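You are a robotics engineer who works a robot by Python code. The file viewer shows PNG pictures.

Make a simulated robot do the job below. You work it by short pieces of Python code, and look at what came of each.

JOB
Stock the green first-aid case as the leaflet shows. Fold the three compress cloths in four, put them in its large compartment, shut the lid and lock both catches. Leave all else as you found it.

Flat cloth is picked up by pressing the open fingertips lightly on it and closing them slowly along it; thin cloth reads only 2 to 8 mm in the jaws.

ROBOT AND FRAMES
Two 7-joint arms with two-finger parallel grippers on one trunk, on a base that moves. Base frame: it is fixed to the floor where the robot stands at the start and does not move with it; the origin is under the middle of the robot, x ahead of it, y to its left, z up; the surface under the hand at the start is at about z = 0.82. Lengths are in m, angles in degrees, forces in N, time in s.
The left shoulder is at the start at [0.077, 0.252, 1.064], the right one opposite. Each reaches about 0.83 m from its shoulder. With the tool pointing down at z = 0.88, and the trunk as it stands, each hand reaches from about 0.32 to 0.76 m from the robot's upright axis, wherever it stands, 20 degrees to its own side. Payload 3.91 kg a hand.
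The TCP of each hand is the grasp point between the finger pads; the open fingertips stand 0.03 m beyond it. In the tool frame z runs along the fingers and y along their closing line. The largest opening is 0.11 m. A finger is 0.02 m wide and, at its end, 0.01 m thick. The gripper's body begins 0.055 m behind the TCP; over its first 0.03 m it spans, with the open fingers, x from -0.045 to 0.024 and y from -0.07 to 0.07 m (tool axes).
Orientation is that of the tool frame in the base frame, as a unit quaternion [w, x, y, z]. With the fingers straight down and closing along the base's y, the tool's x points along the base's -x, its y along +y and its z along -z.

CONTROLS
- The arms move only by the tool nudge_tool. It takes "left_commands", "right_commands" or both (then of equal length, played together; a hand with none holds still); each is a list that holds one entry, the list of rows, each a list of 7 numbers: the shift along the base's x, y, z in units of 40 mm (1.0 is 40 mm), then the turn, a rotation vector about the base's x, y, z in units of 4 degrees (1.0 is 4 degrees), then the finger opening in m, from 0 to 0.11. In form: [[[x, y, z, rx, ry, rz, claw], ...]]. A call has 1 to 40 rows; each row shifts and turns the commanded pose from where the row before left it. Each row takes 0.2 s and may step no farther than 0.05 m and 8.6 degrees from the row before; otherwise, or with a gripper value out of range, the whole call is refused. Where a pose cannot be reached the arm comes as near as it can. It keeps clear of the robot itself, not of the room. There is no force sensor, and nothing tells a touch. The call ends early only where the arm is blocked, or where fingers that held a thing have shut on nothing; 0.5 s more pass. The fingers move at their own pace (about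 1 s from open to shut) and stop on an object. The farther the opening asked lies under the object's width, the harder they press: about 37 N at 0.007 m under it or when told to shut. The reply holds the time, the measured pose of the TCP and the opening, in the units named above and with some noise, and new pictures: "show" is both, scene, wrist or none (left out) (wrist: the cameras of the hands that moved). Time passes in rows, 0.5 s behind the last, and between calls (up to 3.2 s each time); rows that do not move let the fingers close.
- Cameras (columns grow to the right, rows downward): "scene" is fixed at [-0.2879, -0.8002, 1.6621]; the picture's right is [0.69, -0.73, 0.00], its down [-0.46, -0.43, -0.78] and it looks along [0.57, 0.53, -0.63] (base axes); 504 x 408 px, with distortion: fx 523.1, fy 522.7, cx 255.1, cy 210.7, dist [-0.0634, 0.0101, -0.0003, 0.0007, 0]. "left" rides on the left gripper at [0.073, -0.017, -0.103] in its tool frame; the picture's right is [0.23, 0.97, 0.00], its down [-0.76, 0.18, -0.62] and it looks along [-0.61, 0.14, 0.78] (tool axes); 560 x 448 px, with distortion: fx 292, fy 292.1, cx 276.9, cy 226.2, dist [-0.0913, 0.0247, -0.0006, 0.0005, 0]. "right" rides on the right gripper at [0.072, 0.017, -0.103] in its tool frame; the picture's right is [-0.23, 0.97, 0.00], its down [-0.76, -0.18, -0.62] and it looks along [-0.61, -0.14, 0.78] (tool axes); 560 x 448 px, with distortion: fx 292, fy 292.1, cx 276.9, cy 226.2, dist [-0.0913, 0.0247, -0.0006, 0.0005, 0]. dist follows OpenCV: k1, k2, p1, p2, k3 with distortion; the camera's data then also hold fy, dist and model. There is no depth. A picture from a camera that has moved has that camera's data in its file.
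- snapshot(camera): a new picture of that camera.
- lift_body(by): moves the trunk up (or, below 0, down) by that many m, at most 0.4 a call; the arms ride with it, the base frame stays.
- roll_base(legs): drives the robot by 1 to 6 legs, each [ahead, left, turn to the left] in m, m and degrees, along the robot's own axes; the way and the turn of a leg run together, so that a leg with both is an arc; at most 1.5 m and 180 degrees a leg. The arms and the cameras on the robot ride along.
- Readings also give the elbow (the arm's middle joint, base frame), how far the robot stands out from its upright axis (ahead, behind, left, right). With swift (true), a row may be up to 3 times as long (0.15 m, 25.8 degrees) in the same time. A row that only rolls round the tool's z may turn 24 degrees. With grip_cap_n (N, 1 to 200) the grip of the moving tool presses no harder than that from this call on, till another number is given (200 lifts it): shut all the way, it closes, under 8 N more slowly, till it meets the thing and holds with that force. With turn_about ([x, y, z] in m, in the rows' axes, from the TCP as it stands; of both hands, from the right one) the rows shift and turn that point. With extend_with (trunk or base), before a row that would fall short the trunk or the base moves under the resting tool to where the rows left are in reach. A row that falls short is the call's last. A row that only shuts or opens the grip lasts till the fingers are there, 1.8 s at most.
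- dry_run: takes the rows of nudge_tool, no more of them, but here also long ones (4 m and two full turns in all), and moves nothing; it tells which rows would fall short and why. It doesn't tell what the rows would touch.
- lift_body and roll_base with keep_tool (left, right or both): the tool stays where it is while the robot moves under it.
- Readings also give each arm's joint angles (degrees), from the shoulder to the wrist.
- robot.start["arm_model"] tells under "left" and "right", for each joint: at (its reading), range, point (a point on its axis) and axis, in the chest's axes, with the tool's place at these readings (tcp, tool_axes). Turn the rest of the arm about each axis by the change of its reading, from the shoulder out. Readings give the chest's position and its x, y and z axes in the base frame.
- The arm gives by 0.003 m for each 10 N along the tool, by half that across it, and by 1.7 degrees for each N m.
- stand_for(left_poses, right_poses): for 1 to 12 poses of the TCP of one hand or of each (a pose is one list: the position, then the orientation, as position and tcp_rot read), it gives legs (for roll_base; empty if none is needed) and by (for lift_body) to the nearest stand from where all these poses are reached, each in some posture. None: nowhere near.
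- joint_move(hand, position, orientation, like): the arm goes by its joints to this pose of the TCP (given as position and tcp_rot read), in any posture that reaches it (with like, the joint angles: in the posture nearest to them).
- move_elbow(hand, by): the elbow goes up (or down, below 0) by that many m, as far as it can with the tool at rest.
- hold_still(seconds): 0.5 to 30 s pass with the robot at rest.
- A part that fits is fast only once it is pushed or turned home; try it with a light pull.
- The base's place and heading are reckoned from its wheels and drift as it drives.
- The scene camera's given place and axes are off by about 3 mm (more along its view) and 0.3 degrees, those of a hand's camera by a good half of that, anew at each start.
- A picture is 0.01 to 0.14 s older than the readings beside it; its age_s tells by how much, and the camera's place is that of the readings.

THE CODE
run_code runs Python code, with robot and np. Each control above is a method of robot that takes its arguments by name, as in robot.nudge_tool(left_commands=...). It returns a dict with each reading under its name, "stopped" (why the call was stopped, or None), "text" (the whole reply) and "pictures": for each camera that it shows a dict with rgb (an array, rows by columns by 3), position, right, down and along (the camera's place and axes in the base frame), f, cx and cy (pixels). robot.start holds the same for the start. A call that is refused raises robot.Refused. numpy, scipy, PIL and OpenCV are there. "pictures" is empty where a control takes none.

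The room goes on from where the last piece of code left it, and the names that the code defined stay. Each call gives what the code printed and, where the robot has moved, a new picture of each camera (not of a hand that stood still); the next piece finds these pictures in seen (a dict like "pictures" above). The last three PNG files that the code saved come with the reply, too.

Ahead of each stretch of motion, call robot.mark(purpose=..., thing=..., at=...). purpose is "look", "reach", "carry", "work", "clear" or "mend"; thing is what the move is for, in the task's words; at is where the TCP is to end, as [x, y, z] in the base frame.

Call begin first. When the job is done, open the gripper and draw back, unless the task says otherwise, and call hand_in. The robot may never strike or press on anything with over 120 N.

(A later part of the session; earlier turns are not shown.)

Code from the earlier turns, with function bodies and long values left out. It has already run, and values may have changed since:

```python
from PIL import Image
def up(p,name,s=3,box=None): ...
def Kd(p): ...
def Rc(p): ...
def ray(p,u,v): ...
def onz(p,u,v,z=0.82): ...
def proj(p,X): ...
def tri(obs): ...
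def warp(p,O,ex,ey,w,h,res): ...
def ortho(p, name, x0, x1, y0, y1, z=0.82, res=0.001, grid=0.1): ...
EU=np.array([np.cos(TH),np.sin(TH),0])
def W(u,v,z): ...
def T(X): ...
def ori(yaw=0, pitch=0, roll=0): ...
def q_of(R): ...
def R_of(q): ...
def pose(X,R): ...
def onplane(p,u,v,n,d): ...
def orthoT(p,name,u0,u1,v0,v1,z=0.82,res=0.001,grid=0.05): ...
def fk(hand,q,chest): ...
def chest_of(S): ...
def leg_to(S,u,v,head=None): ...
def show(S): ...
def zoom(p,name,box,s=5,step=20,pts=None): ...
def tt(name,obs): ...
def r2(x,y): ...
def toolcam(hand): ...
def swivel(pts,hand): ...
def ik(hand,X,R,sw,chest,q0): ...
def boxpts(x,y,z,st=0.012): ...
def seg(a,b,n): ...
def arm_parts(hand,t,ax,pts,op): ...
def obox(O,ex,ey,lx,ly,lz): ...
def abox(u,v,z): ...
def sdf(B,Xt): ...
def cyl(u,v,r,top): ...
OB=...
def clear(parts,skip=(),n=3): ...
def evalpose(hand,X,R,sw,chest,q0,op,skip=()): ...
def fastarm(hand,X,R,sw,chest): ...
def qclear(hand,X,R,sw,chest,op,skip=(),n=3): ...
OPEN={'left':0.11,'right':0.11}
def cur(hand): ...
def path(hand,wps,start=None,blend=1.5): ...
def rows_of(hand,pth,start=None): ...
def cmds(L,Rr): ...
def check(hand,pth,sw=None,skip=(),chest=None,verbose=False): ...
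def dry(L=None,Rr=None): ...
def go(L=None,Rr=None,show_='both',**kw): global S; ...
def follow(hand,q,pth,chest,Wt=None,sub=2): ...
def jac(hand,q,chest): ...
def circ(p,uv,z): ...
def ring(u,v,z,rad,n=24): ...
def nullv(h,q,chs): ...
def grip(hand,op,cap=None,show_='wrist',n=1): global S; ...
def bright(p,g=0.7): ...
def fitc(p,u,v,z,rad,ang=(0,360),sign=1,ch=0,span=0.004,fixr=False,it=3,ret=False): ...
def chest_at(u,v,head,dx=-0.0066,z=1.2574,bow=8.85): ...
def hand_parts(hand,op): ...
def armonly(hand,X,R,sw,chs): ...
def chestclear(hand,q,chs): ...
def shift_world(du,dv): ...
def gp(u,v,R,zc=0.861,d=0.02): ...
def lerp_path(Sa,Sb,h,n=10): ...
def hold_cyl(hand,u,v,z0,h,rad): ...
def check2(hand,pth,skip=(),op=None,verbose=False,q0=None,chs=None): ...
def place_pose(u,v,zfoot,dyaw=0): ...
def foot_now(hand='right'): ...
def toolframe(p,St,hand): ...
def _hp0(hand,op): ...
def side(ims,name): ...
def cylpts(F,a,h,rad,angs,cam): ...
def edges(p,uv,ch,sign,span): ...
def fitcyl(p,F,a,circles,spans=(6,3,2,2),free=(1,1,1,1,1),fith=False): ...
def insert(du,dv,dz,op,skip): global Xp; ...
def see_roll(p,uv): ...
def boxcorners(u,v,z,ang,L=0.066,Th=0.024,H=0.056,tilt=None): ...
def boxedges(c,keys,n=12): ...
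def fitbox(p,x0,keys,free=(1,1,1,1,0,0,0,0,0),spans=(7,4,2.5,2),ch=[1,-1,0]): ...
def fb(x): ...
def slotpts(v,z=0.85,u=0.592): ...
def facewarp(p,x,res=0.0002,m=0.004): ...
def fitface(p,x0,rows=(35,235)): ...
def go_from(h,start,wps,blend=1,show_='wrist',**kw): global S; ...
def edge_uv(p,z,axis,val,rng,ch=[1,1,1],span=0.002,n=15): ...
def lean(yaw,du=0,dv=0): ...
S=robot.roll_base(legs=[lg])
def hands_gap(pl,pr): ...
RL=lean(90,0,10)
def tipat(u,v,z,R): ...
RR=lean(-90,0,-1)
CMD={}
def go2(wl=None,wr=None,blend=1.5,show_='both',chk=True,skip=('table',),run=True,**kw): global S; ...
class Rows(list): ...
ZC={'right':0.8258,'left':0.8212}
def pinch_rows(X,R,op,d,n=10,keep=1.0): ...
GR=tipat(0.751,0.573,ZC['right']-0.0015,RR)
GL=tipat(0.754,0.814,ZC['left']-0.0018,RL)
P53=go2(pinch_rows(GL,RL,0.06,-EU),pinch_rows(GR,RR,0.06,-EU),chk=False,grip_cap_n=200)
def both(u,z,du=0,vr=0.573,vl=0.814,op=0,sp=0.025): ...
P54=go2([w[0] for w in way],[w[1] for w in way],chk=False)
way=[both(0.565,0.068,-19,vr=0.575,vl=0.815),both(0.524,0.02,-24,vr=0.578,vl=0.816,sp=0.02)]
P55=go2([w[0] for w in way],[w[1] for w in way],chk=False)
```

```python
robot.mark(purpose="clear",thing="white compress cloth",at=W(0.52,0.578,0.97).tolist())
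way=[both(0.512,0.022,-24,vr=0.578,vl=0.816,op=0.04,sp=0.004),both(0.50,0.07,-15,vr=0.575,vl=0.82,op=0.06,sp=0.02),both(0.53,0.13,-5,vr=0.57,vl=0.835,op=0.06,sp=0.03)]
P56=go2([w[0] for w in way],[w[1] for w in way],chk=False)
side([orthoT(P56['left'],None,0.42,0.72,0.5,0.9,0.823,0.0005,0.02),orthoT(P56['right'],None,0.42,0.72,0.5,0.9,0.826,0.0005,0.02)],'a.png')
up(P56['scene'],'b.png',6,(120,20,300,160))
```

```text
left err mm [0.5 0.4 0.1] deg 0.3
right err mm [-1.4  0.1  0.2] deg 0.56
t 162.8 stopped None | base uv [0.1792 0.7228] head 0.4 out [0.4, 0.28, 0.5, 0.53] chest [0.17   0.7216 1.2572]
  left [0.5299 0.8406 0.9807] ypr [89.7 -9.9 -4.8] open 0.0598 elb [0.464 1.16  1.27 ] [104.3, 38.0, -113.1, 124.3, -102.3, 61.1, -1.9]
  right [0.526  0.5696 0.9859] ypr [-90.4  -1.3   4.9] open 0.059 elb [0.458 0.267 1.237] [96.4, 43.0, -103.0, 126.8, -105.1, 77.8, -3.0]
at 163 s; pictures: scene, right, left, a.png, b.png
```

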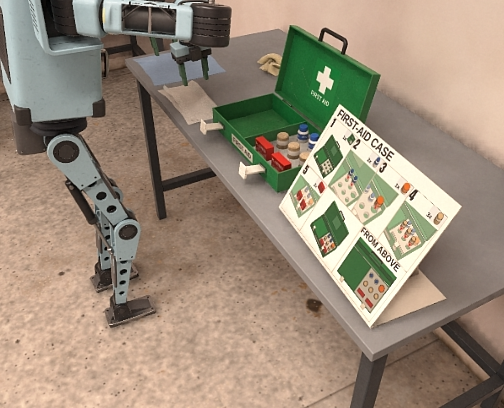

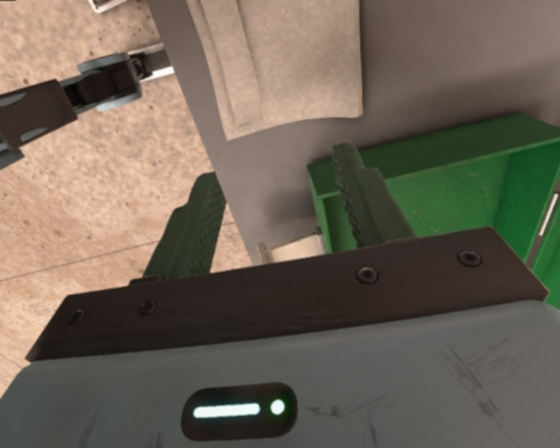

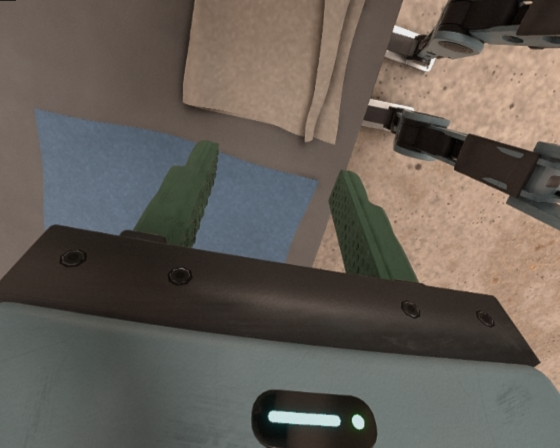

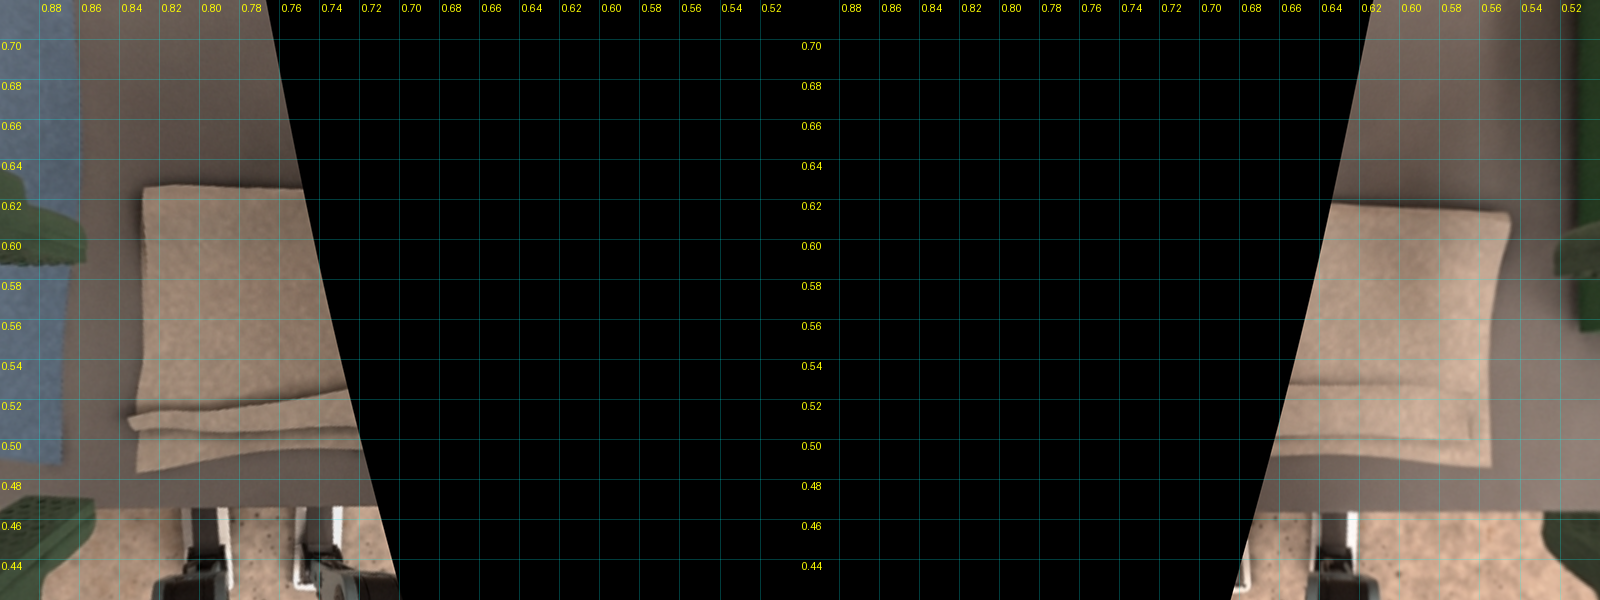

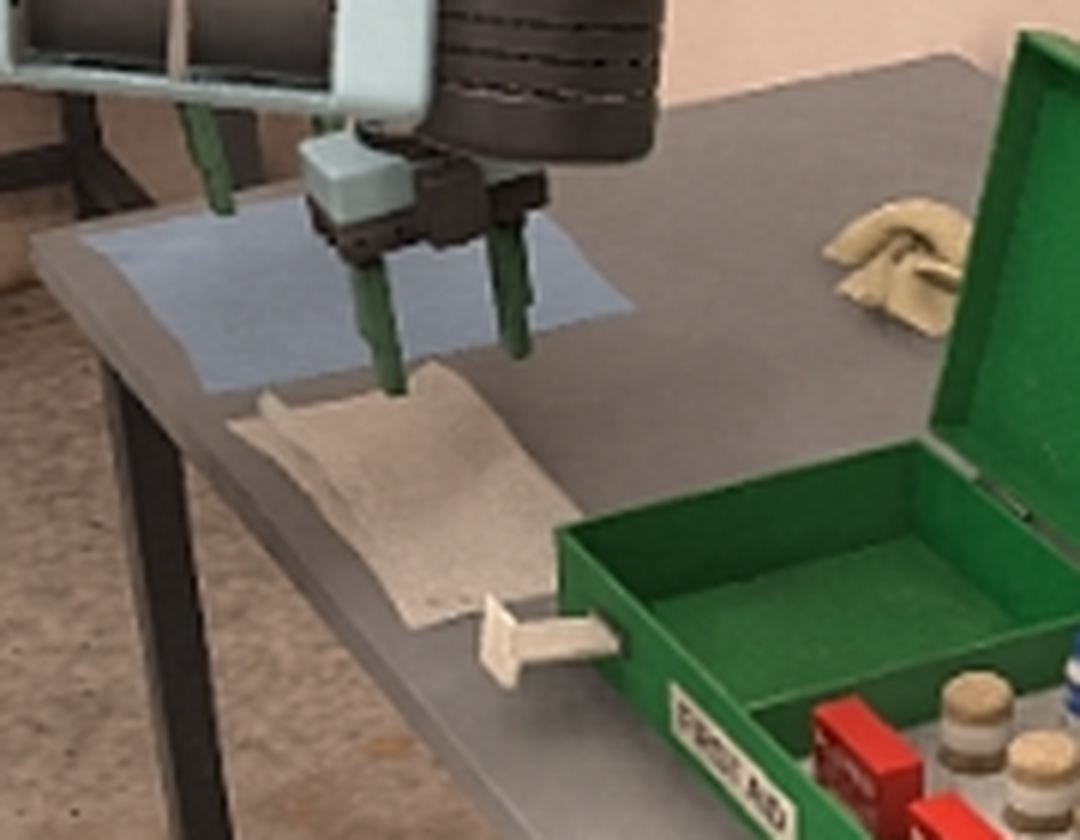

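```python
def snap(c): return robot.snapshot(camera=c)['pictures'][c]
def avgsnap(c,n=4):
    ps=[snap(c) for _ in range(n)]; p=dict(ps[-1]); p['rgb']=np.mean([q['rgb'] for q in ps],0).astype(np.uint8); return p
def contrast(p,box=None,lo=1,hi=99.5):
    q=dict(p); a=p['rgb'].astype(float); s=a if box is None else a[box[1]:box[3],box[0]:box[2]]
    l,h=np.percentile(s,lo),np.percentile(s,hi); q['rgb']=(np.clip((a-l)/(h-l),0,1)*255).astype(np.uint8); return q
La,Ra=avgsnap('left'),avgsnap('right')
side([zoom(contrast(La,(180,0,380,160)),None,(240,0,380,160),6),zoom(contrast(Ra,(180,0,380,160)),None,(170,0,310,160),6)],'a.png')
up(avgsnap('scene'),'b.png',12,(150,70,230,135))
```

```text
at 163 s; pictures: a.png, b.png
```

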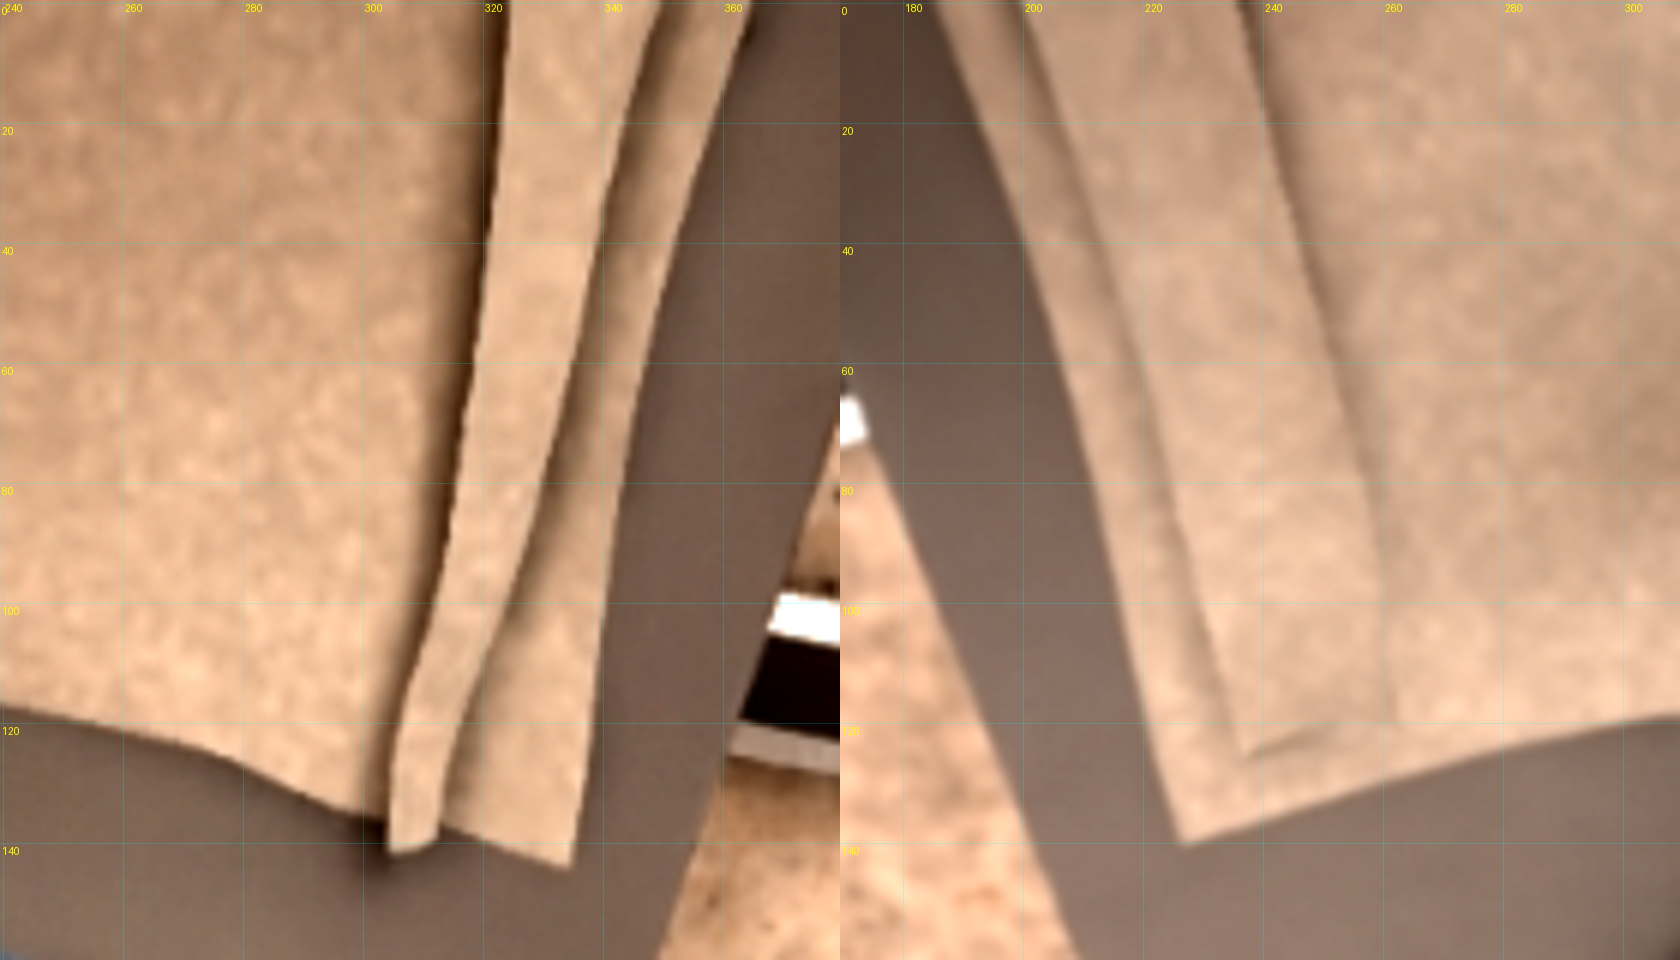

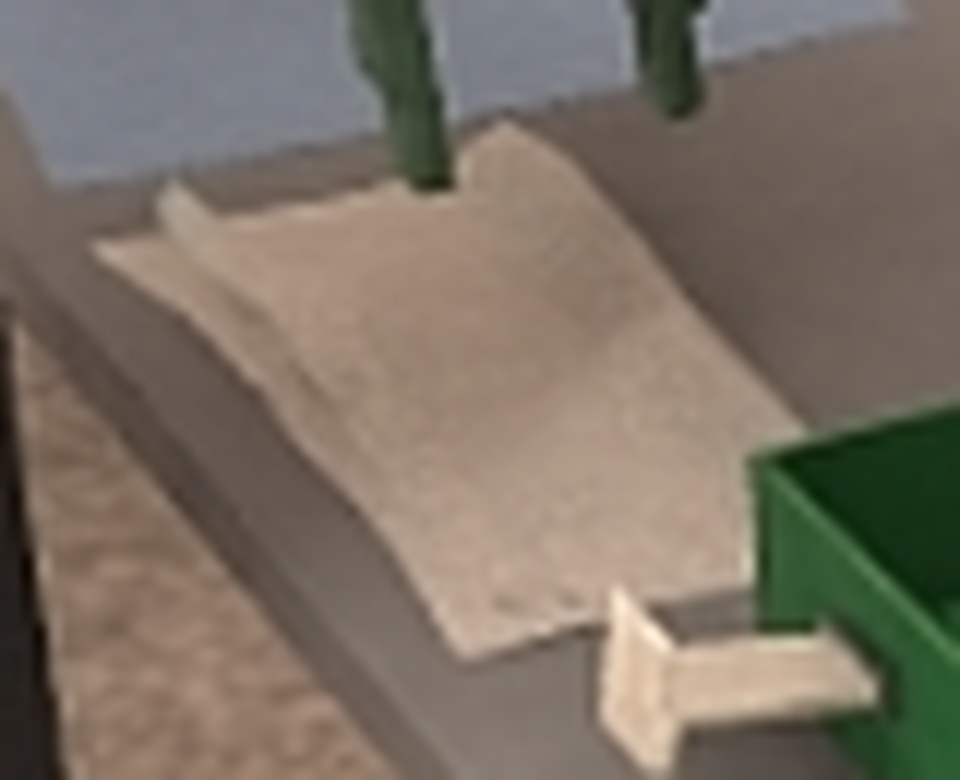

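```python
Sa=avgsnap('scene')
c0=onz(La,335,144.5,0.822); off=np.array([157.4,90.0])-proj(Sa,c0)[0]; print(T(c0),off)
for nm,a,b in(('free',(304,142),(164.6,84.6)),('crease',(312.5,139.5),(163.0,86.6))):
    tt(nm,[(La,*a),(Sa,*(np.array(b)-off))])
c0=onz(Ra,226.5,140.5,0.826); off=np.array([188.6,124.7])-proj(Sa,c0)[0]; print(T(c0),off)
print([T(onz(Ra,*a,0.832)) for a in[(236.5,126),(262,120),(200,0),(235,0)]],[T(onz(La,*a,0.832)) for a in[(349,0),(324,0),(332,70),(316,70)]])
```

```text
[0.4829 0.8324 0.822 ] [ 0.2237 -1.2164]
free [0.5125 0.8348 0.8352] [0.0001, 0.0001]
crease [0.5051 0.8318 0.8304] [0.0003, 0.0003]
[0.4864 0.5544 0.826 ] [1.1835 0.8089]
[array([0.5003, 0.5665, 0.832 ]), array([0.5235, 0.5656, 0.832 ]), array([0.5031, 0.6617, 0.832 ]), array([0.5275, 0.6554, 0.832 ])] [array([0.5082, 0.7241, 0.832 ]), array([0.5264, 0.7286, 0.832 ]), array([0.506 , 0.7735, 0.832 ]), array([0.5186, 0.7767, 0.832 ])]
at 163 s; pictures: none, as the robot has not moved
```

```python
show(S)
print(CMD, OPEN)
```

```text
t 162.8 stopped None | base uv [0.1792 0.7228] head 0.4 out [0.4, 0.28, 0.5, 0.53] chest [0.17   0.7216 1.2572]
  left [0.5299 0.8406 0.9807] ypr [89.7 -9.9 -4.8] open 0.0598 elb [0.464 1.16  1.27 ] [104.3, 38.0, -113.1, 124.3, -102.3, 61.1, -1.9]
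  right [0.526  0.5696 0.9859] ypr [-90.4  -1.3   4.9] open 0.059 elb [0.458 0.267 1.237] [96.4, 43.0, -103.0, 126.8, -105.1, 77.8, -3.0]
{'left': (array([0.7697, 0.6275, 0.9806]), Rotation.from_matrix(array([[-0.3213, -0.9466,  0.0269],
                            [-0.931 ,  0.3106, -0.192 ],
                            [ 0.1734, -0.0867, -0.981 ]]))), 'right': (array([0.6815, 0.3715, 0.9857]), Rotation.from_matrix(array([[ 0.3182,  0.9439,  0.0882],
                            [ 0.9479, -0.3185, -0.0113],
                            [ 0.0174,  0.0872, -0.996 ]])))} {'left': 0.060000000000000026, 'right': 0.060000000000000026}
at 163 s; pictures: none, as the robot has not moved
```

```python
ps=avgsnap('scene'); pl=avgsnap('left'); pr=avgsnap('right')
up(ps,'a.png',s=2)
up(pl,'b.png',s=2)
up(pr,'c.png',s=2)
```

```text
at 163 s; pictures: a.png, b.png, c.png
```

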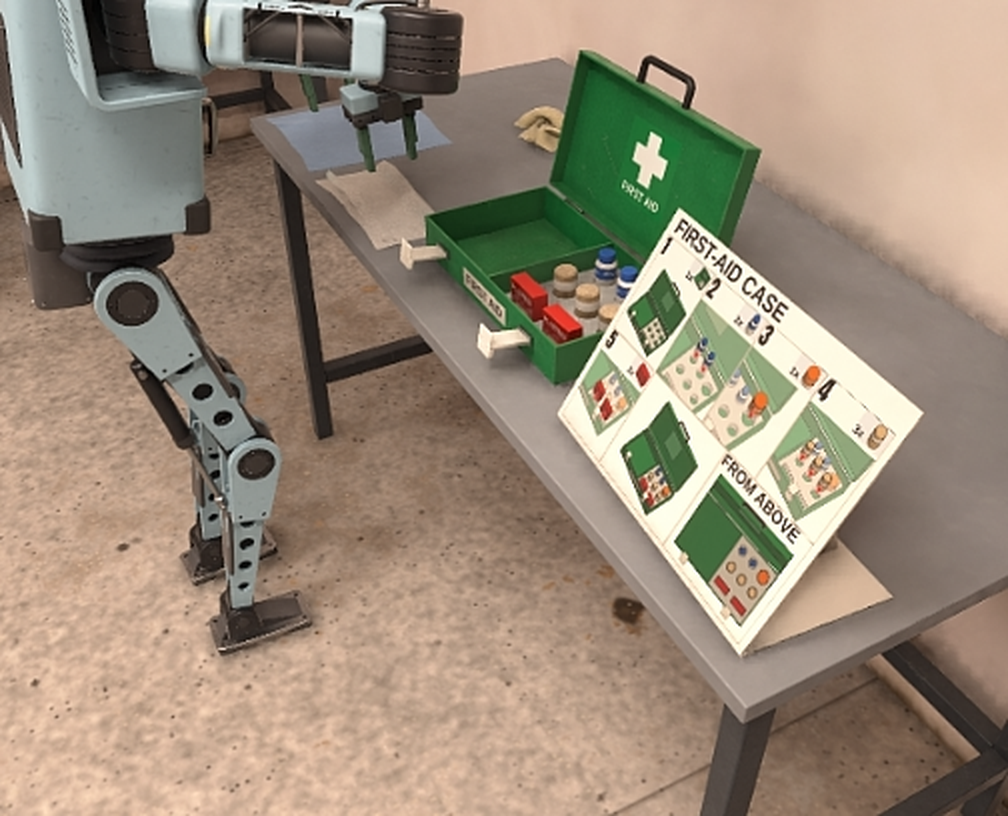

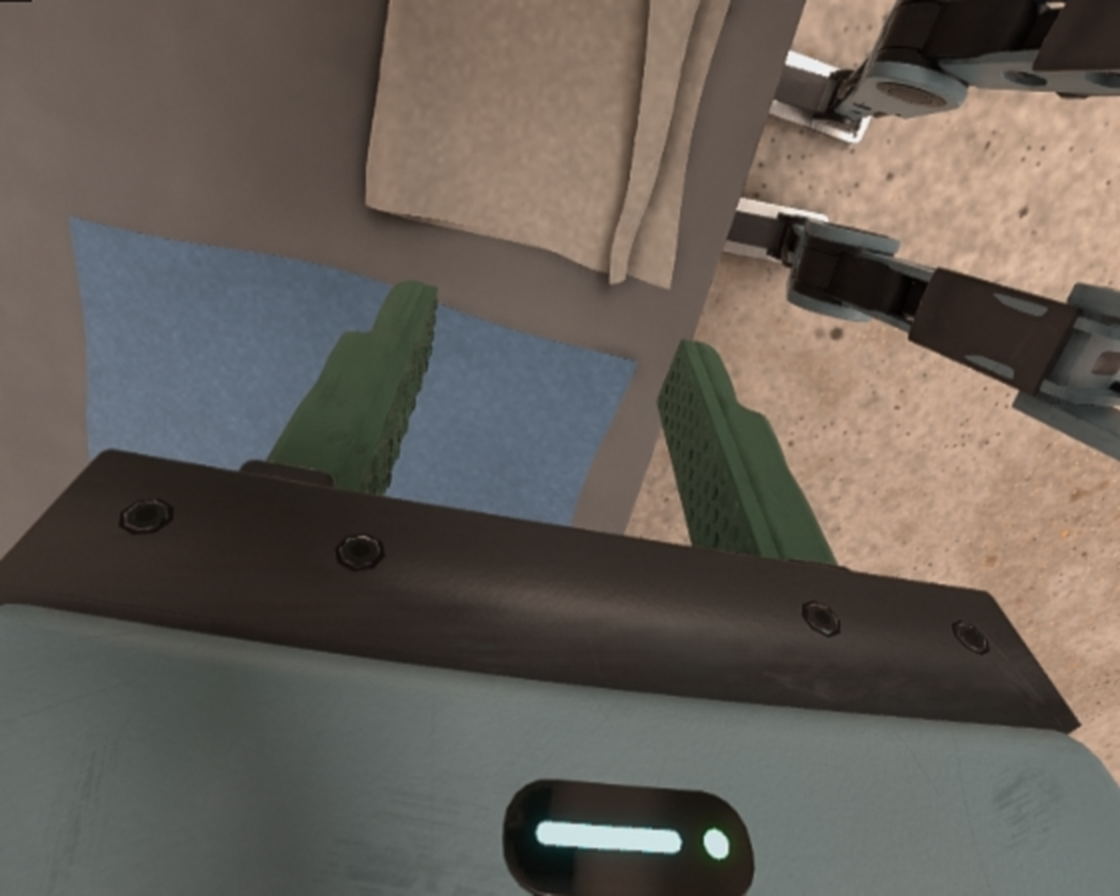

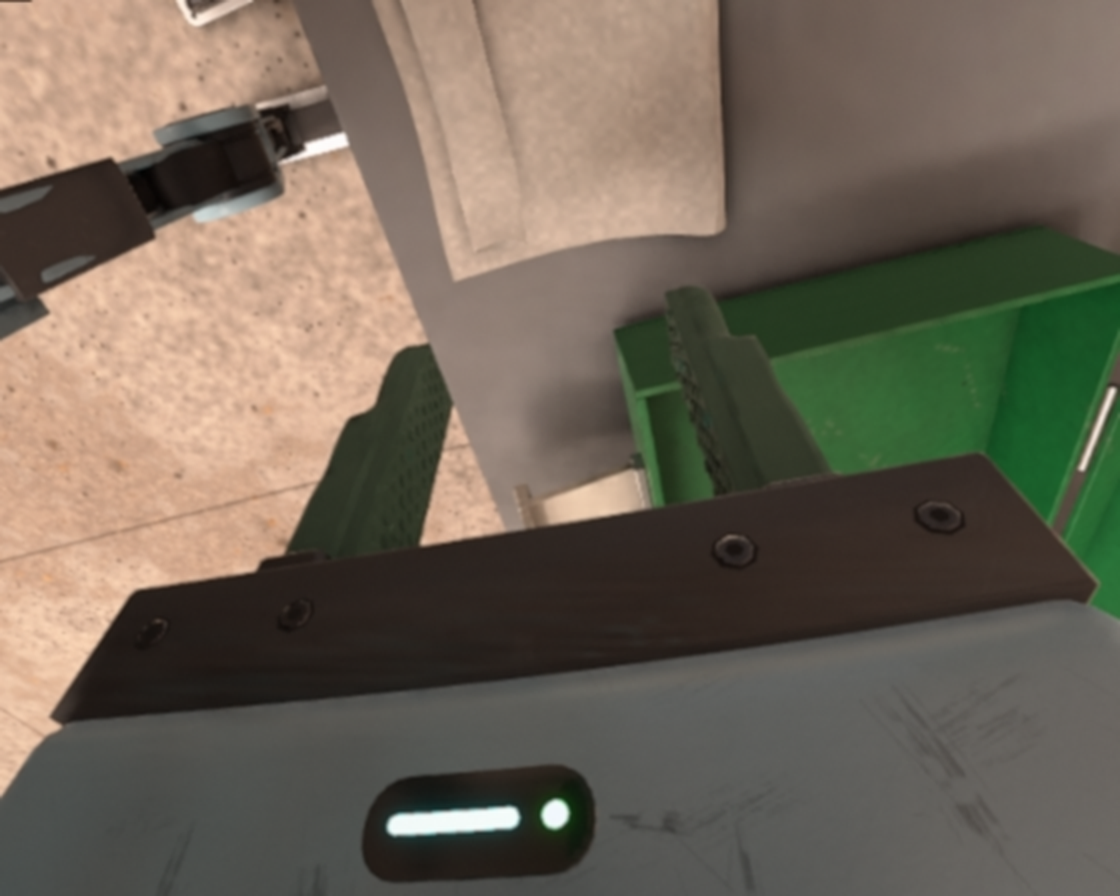

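```python
Rr=ori(-90); zc=ZC['right']
wr=[(tipat(0.548,0.80,zc+0.06,Rr),Rr,0.0,0.035),(tipat(0.545,0.815,zc+0.007,Rr),Rr,0.0,0.02),(tipat(0.503,0.808,zc+0.007,Rr),Rr,0.0,0.01),(tipat(0.498,0.78,zc+0.007,Rr),Rr,0,0.01),(tipat(0.497,0.71,zc+0.007,Rr),Rr,0,0.012)]
Rl=ori(150)
wl=[(W(0.57,1.03,1.02),ori(125),0.056,0.045),(W(0.59,1.05,1.03),Rl,0.056,0.04)]
go2(wl,wr,blend=1.2,run=False)
```

```text
left rows 10 end sw 13 limit margins [ 56.  63.  31.  19.  62.  39. 154.] min clear [((0.341, 'fing', 'wallF'), 0), ((0.372, 'cam', 'wallF'), 1), ((0.404, 'cam', 'wallF'), 2)]
right rows 24 end sw 3 limit margins [ 74.  20.  38.  19.  52.  37. 164.] min clear [((0.097, 'fing', 'wallL'), 0), ((0.115, 'fing', 'wallL'), 1), ((0.14, 'fing', 'wallL'), 2)]
hands gap (0.078, 'cam', 'cam') at 0 end (0.207, 'fing', 'cam')
every row is in reach
at 163 s; pictures: scene
```

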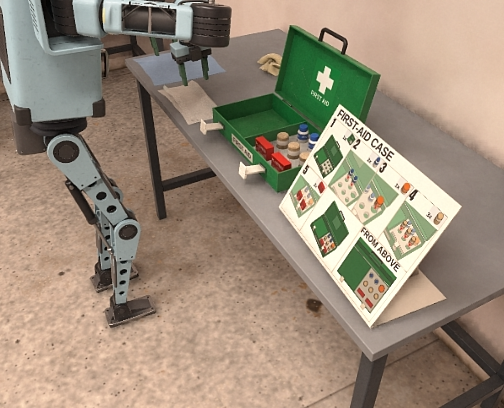

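```python
robot.mark(purpose='mend',thing='turned-back hem of the white compress cloth',at=[float(x) for x in wr[-1][0]])
P=go2(wl,wr,blend=1.2,chk=False)
up(P['right'],'a.png',s=2); up(P['scene'],'b.png',s=5,box=(120,20,300,160)); up(P['left'],'c.png',s=2)
```

```text
left err mm [0.5 0.1 0.1] deg 0.47
right err mm [-1.1  0.6  0.1] deg 0.2
t 168.0 stopped None | base uv [0.1792 0.7228] head 0.4 out [0.51, 0.28, 0.6, 0.37] chest [0.1701 0.7217 1.2571]
  left [0.5905 1.0501 1.0301] ypr [149.7   0.3   0.1] open 0.0568 elb [0.369 1.252 1.29 ] [113.5, 60.6, -114.5, 110.9, -87.0, 76.8, 17.5]
  right [0.4959 0.7106 0.8629] ypr [-90.1  -0.2  -0. ] open 0.0 elb [0.507 0.419 1.154] [82.8, 14.3, -109.1, 105.4, -112.0, 72.7, 7.8]
at 168 s; pictures: scene, right, left, a.png, b.png, c.png
```

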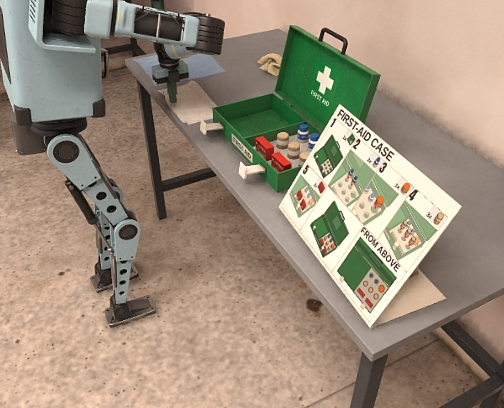

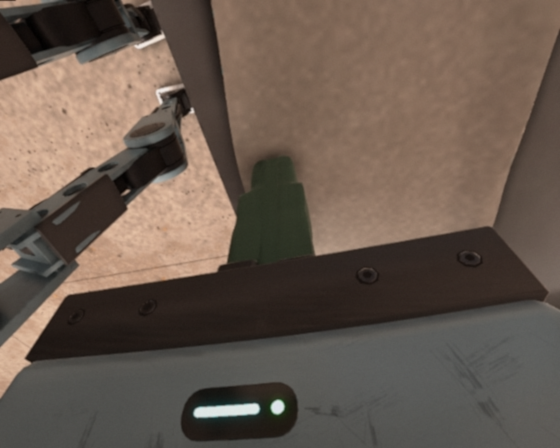

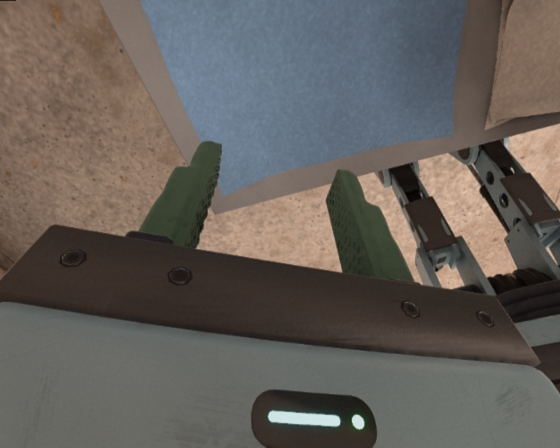

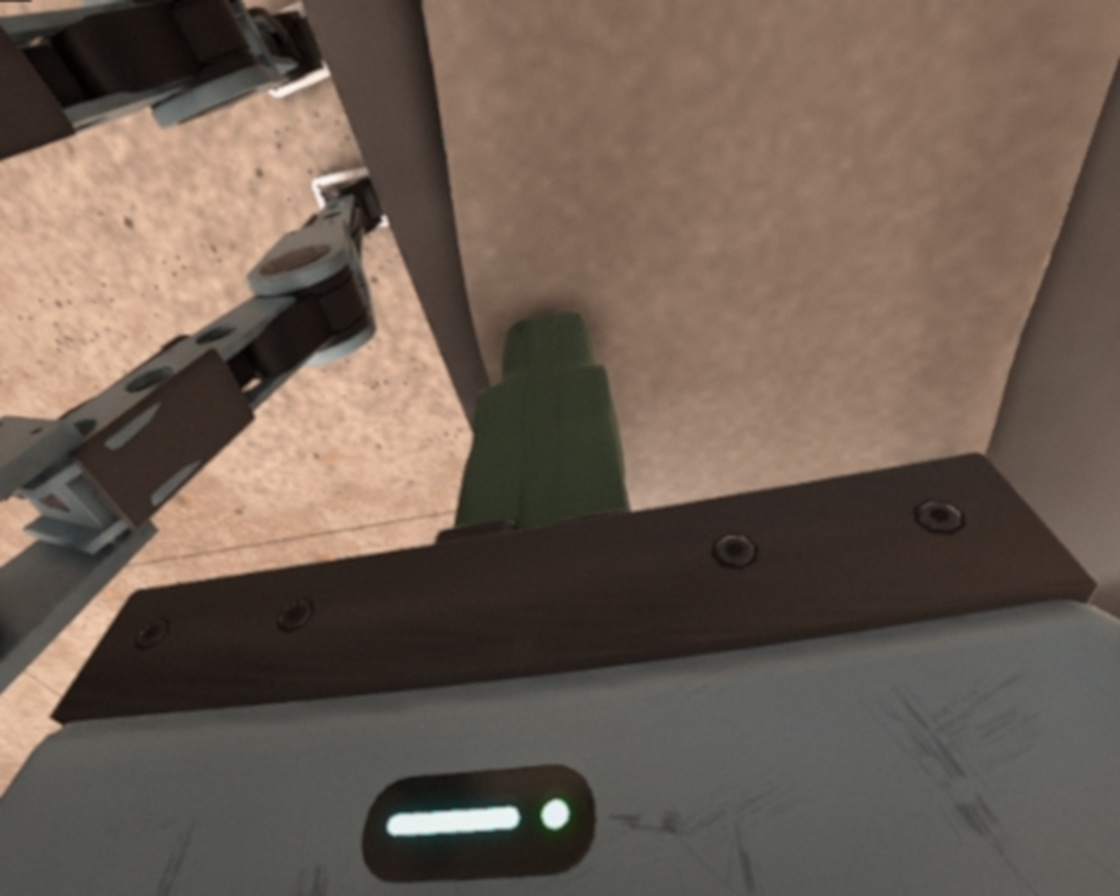

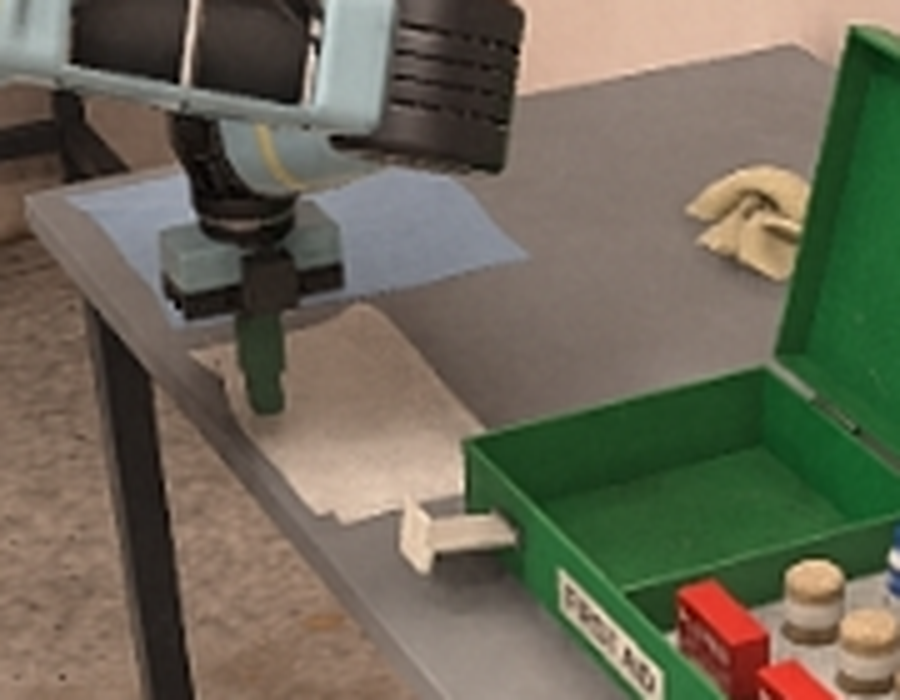

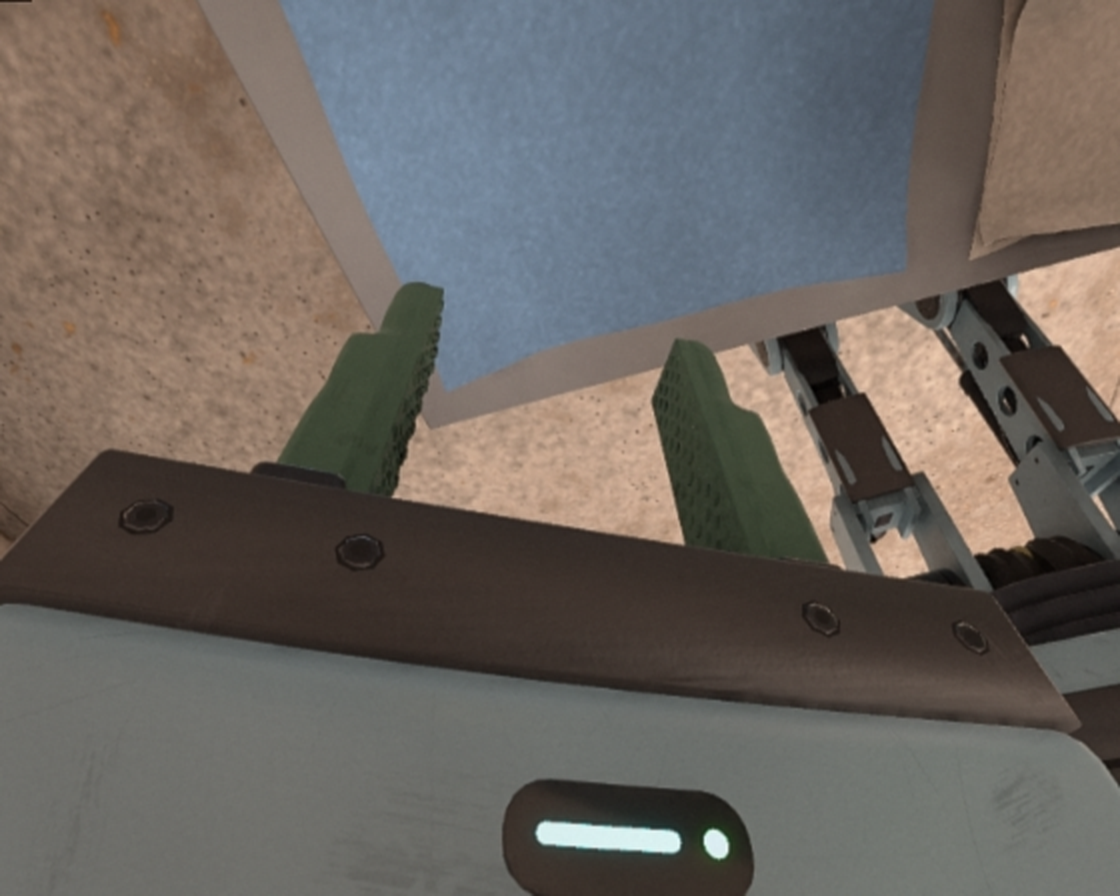

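```python
ps=avgsnap('scene',6); pl=avgsnap('left'); pr=avgsnap('right')
PLb=pl
zoom(ps,'a.png',(145,70,235,135),s=11,step=10)
ims=[orthoT(p,None,0.44,0.68,0.50,0.90,z=z,res=0.0007) for p,z in((ps,0.823),(pr,0.827),(pl,0.824))]
im=Image.new('RGB',(ims[0].width,3*ims[0].height))
for i,a in enumerate(ims): im.paste(a,(0,i*a.height))
im.save('b.png')
orthoT(pl,'c.png',0.44,0.82,0.80,1.20,z=0.822,res=0.0005)
```

```text
at 168 s; pictures: a.png, b.png, c.png
```

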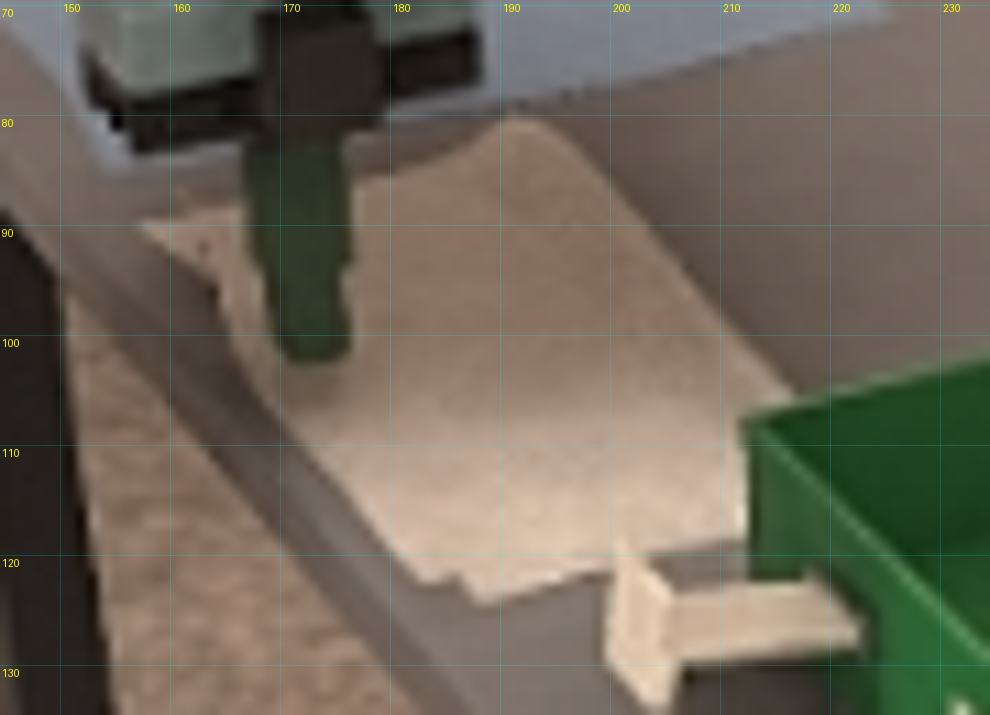

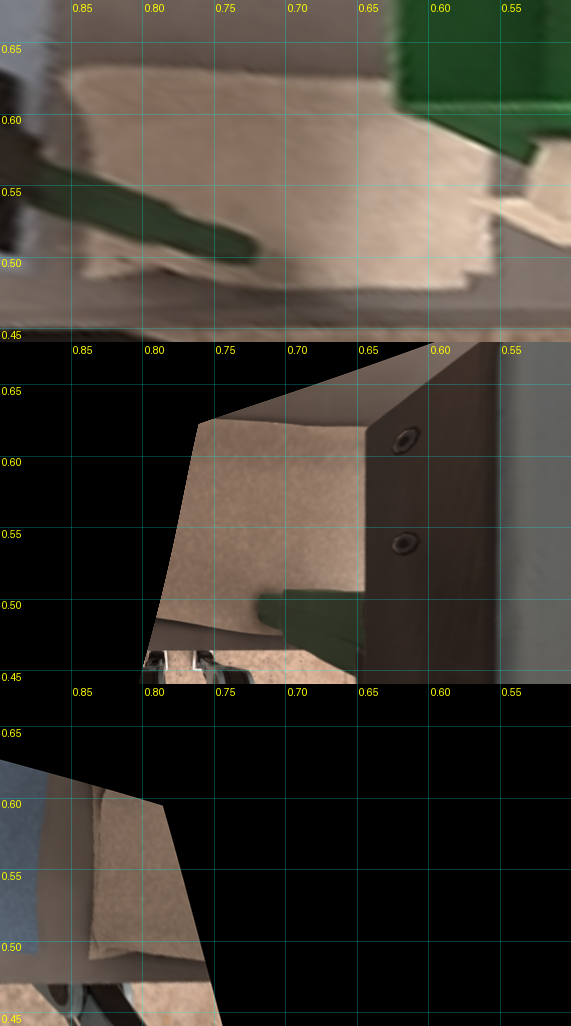

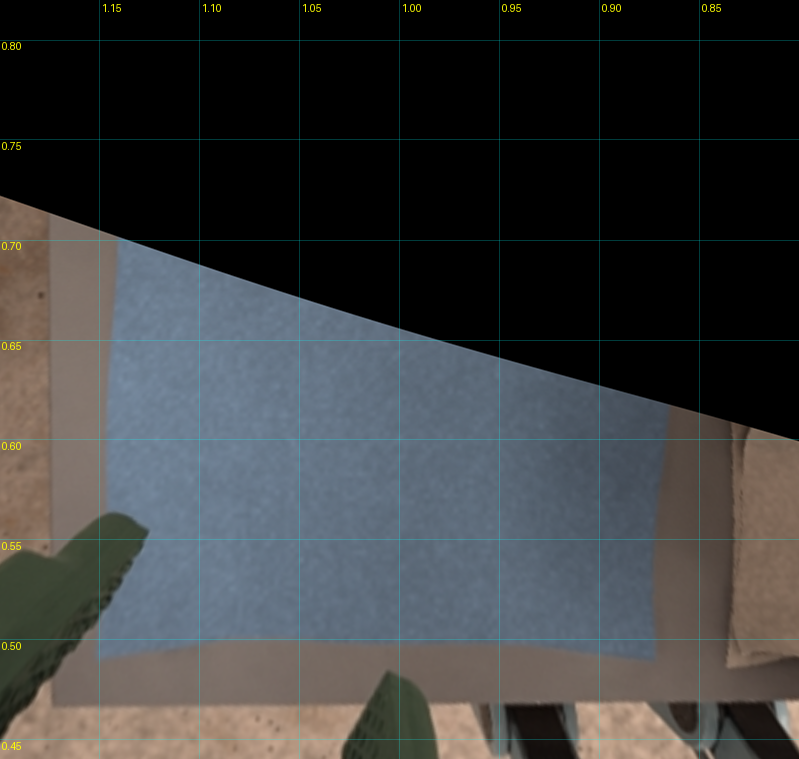

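```python
Rn=lean(0,-13,0); Rf=lean(180,7,0); vc=0.695; un,uf=0.509,0.602
wr=[(tipat(0.500,0.703,zc+0.04,ori(-75)),ori(-75),0.02,0.03),(tipat(un,vc,zc+0.035,Rn),Rn,0.056,0.03),(tipat(un,vc,zc+0.035,Rn),Rn,0.056,0.03,1),(tipat(un,vc,zc+0.003,Rn),Rn,0.056,0.012)]
wl=[(W(0.62,0.90,0.98),lean(172,5,0),0.056,0.025),(tipat(uf,vc+0.01,ZC['left']+0.04,Rf),Rf,0.056,0.028),(tipat(uf,vc,ZC['left']+0.001,Rf),Rf,0.056,0.012)]
go2(wl,wr,blend=1.5,run=False)
print(OB.keys())
```

```text
left rows 19 end sw 14 limit margins [ 57.  22.  32.  33.  77.  39. 102.] min clear [((0.13, 'body', 'wallL'), 18), ((0.132, 'body', 'wallL'), 17), ((0.137, 'body', 'wallL'), 16)]
right rows 18 end sw 19 limit margins [ 73.  33.  22.  28.  40.  42. 108.] min clear [((0.136, 'body', 'wallL'), 17), ((0.137, 'body', 'wallL'), 16), ((0.141, 'body', 'wallL'), 15)]
hands gap (0.027, 'body', 'body') at 10 end (0.03, 'shell', 'shell')
every row is in reach
dict_keys(['leaf', 'leafbase', 'lid', 'handle', 'wallF', 'wallB', 'wallR', 'wallL', 'div', 'catchR', 'catchL', 'table', 'wall', 'fin1', 'fin2'])
at 168 s; pictures: scene
```

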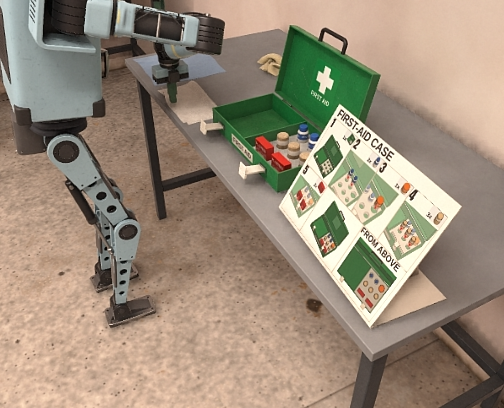

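```python
Rn=lean(0,-15,0); Rf=lean(180,9,0)
wr=[(tipat(0.500,0.703,zc+0.04,ori(-75)),ori(-75),0.02,0.03),(tipat(un,vc,zc+0.035,Rn),Rn,0.056,0.03),(tipat(un,vc,zc+0.035,Rn),Rn,0.056,0.03,1),(tipat(un,vc,zc+0.003,Rn),Rn,0.056,0.012)]
wl=[(W(0.63,0.90,0.98),lean(172,7,0),0.056,0.025),(tipat(uf+0.005,vc+0.01,ZC['left']+0.04,Rf),Rf,0.056,0.028),(tipat(uf,vc,ZC['left']+0.001,Rf),Rf,0.056,0.012)]
pL=path('left',wl,start=CMD['left']); pR=path('right',wr,start=CMD['right'])
qL=check2('left',pL,skip=('table',)); qR=check2('right',pR,skip=('table',)); hands_gap(pL,pR)
def pair(u,v,z,dn=-22,df=2,dv=0,op=0,sp=0.02,sep=0.093):
    Rn=lean(0,dn,dv); Rf=lean(180,df,dv)
    return (tipat(u+sep/2,v,z+ZC['left'],Rf),Rf,op,sp),(tipat(u-sep/2,v,z+ZC['right'],Rn),Rn,op,sp)
def gap2(pl,pr,ql0,qr0,chs):
    from scipy.spatial import cKDTree
    ql=follow('left',ql0,pl,chs); qr=follow('right',qr0,pr,chs); out=[]
    for a,b,qa,qb in zip(pl,pr,ql,qr):
        A=arm_parts('left',a[0],a[1].as_matrix(),fk('left',qa,chs)[2],a[2]); B=arm_parts('right',b[0],b[1].as_matrix(),fk('right',qb,chs)[2],b[2]); best=(9,)
        for ka,(Xa,ra) in A.items():
            tr=cKDTree(Xa)
            for kb,(Xb,rb) in B.items(): best=min(best,(round(float(tr.query(Xb)[0].min()-ra-rb),3),ka,kb))
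        out.append(best)
    print('gap',min(out),out.index(min(out)))
for bu,bv in((0.26,0.45),(0.28,0.42),(0.24,0.48),(0.22,0.45)):
    print('base',bu,bv)
    chs=chest_at(bu,bv,0)
    du_,dv_=bu-0.179,bv-0.723
    seq=[pair(0.556+du_,vc+dv_,0.0,-15,9),pair(0.556+du_,vc+dv_,0.21),pair(0.65,0.49,0.21),pair(0.65,0.49,0.15),pair(0.65,0.45,0.08,dv=-8),pair(0.65,0.375,0.02,dv=-15)]
    a=path('left',[s[0] for s in seq[1:]],start=seq[0][0][:2]); b=path('right',[s[1] for s in seq[1:]],start=seq[0][1][:2])
    a=[(x,r,0) for x,r,o in a]; b=[(x,r,0) for x,r,o in b]
    qa=follow('left',qL,a,chs); qb=follow('right',qR,b,chs)
    check2('left',a[11:],skip=('table',),q0=qa[10],chs=chs); check2('right',b[11:],skip=('table',),q0=qb[10],chs=chs); gap2(a,b,qL,qR,chs)
```

```text
left rows 20 end sw 14 limit margins [ 57.  22.  32.  33.  77.  39. 105.] min clear [((0.13, 'body', 'wallL'), 19), ((0.132, 'body', 'wallL'), 18), ((0.137, 'body', 'wallL'), 17)]
right rows 18 end sw 20 limit margins [ 72.  32.  21.  28.  38.  41. 111.] min clear [((0.137, 'body', 'wallL'), 17), ((0.138, 'body', 'wallL'), 16), ((0.142, 'body', 'wallL'), 15)]
hands gap (0.037, 'shell', 'shell') at 19 end (0.037, 'shell', 'shell')
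base 0.26 0.45
left rows 17 end sw 19 limit margins [59.  3. 29. 45. 79. 35. 95.] min clear [((-0.004, 'cam', 'lid'), 16), ((-0.003, 'cam', 'lid'), 15), ((-0.001, 'cam', 'lid'), 14)]
right rows 17 end sw 22 limit margins [ 53.  24.  16.  16.  12.  37. 109.] min clear [((0.017, 'fing', 'wallF'), 16), ((0.019, 'fing', 'wallF'), 15), ((0.023, 'fing', 'wallF'), 14)]
gap (0.034, 'shell', 'shell') 27
base 0.28 0.42
left rows 19 end sw 19 limit margins [58. 11. 29. 42. 77. 37. 92.] min clear [((-0.004, 'cam', 'lid'), 18), ((-0.003, 'cam', 'lid'), 17), ((-0.001, 'cam', 'lid'), 16)]
right rows 19 end sw 23 limit margins [ 53.  18.  15.  15.  12.  35. 111.] min clear [((0.017, 'fing', 'wallF'), 18), ((0.019, 'fing', 'wallF'), 17), ((0.023, 'fing', 'wallF'), 16)]
gap (0.035, 'shell', 'shell') 28
base 0.24 0.48
left rows 16 end sw -165 limit margins [ 60. -15.  27.   2.  79.  31.  96.] min clear [((-0.004, 'cam', 'lid'), 15), ((-0.003, 'cam', 'lid'), 14), ((-0.001, 'cam', 'lid'), 13)]
right rows 16 end sw 23 limit margins [ 53.  30.  17.  17.  13.  38. 105.] min clear [((0.017, 'fing', 'wallF'), 15), ((0.019, 'fing', 'wallF'), 14), ((0.023, 'fing', 'wallF'), 13)]
gap (0.009, 'shell', 'wrist') 26
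base 0.22 0.45
left rows 18 end sw 17 limit margins [60. -5. 29. 20. 79. 33. 95.] min clear [((-0.004, 'cam', 'lid'), 17), ((-0.003, 'cam', 'lid'), 16), ((-0.001, 'cam', 'lid'), 15)]
right rows 18 end sw 21 limit margins [ 53.  26.  19.  16.  17.  37. 102.] min clear [((0.017, 'fing', 'wallF'), 17), ((0.019, 'fing', 'wallF'), 16), ((0.023, 'fing', 'wallF'), 15)]
gap (0.023, 'shell', 'wrist') 28
at 168 s; pictures: none, as the robot has not moved
```

```python
robot.mark(purpose='reach',thing='white compress cloth, middle line of the strip',at=[float(x) for x in wr[-1][0]])
P=go2(wl,wr,blend=1.5,chk=False)
up(P['right'],'a.png',s=2); up(P['scene'],'b.png',s=5,box=(120,20,300,160)); up(P['left'],'c.png',s=2)
```

```text
left err mm [ 1.   0.6 -0.3] deg 0.2
right err mm [-0.7 -0.  -0.3] deg 0.5
t 172.8 stopped None | base uv [0.1792 0.7228] head 0.4 out [0.54, 0.28, 0.31, 0.35] chest [0.1699 0.7217 1.2572]
  left [0.6077 0.6956 0.8515] ypr [-180.     9.2    0.1] open 0.0559 elb [0.51  0.942 1.174] [86.9, -1.3, -113.7, 65.4, -82.3, 67.4, 65.1]
  right [0.5006 0.695  0.8575] ypr [-0.5 14.8  0.2] open 0.0561 elb [0.523 0.446 1.21 ] [94.1, 8.8, -126.1, 112.9, -126.1, 65.2, -60.4]
at 173 s; pictures: scene, right, left, a.png, b.png, c.png
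```

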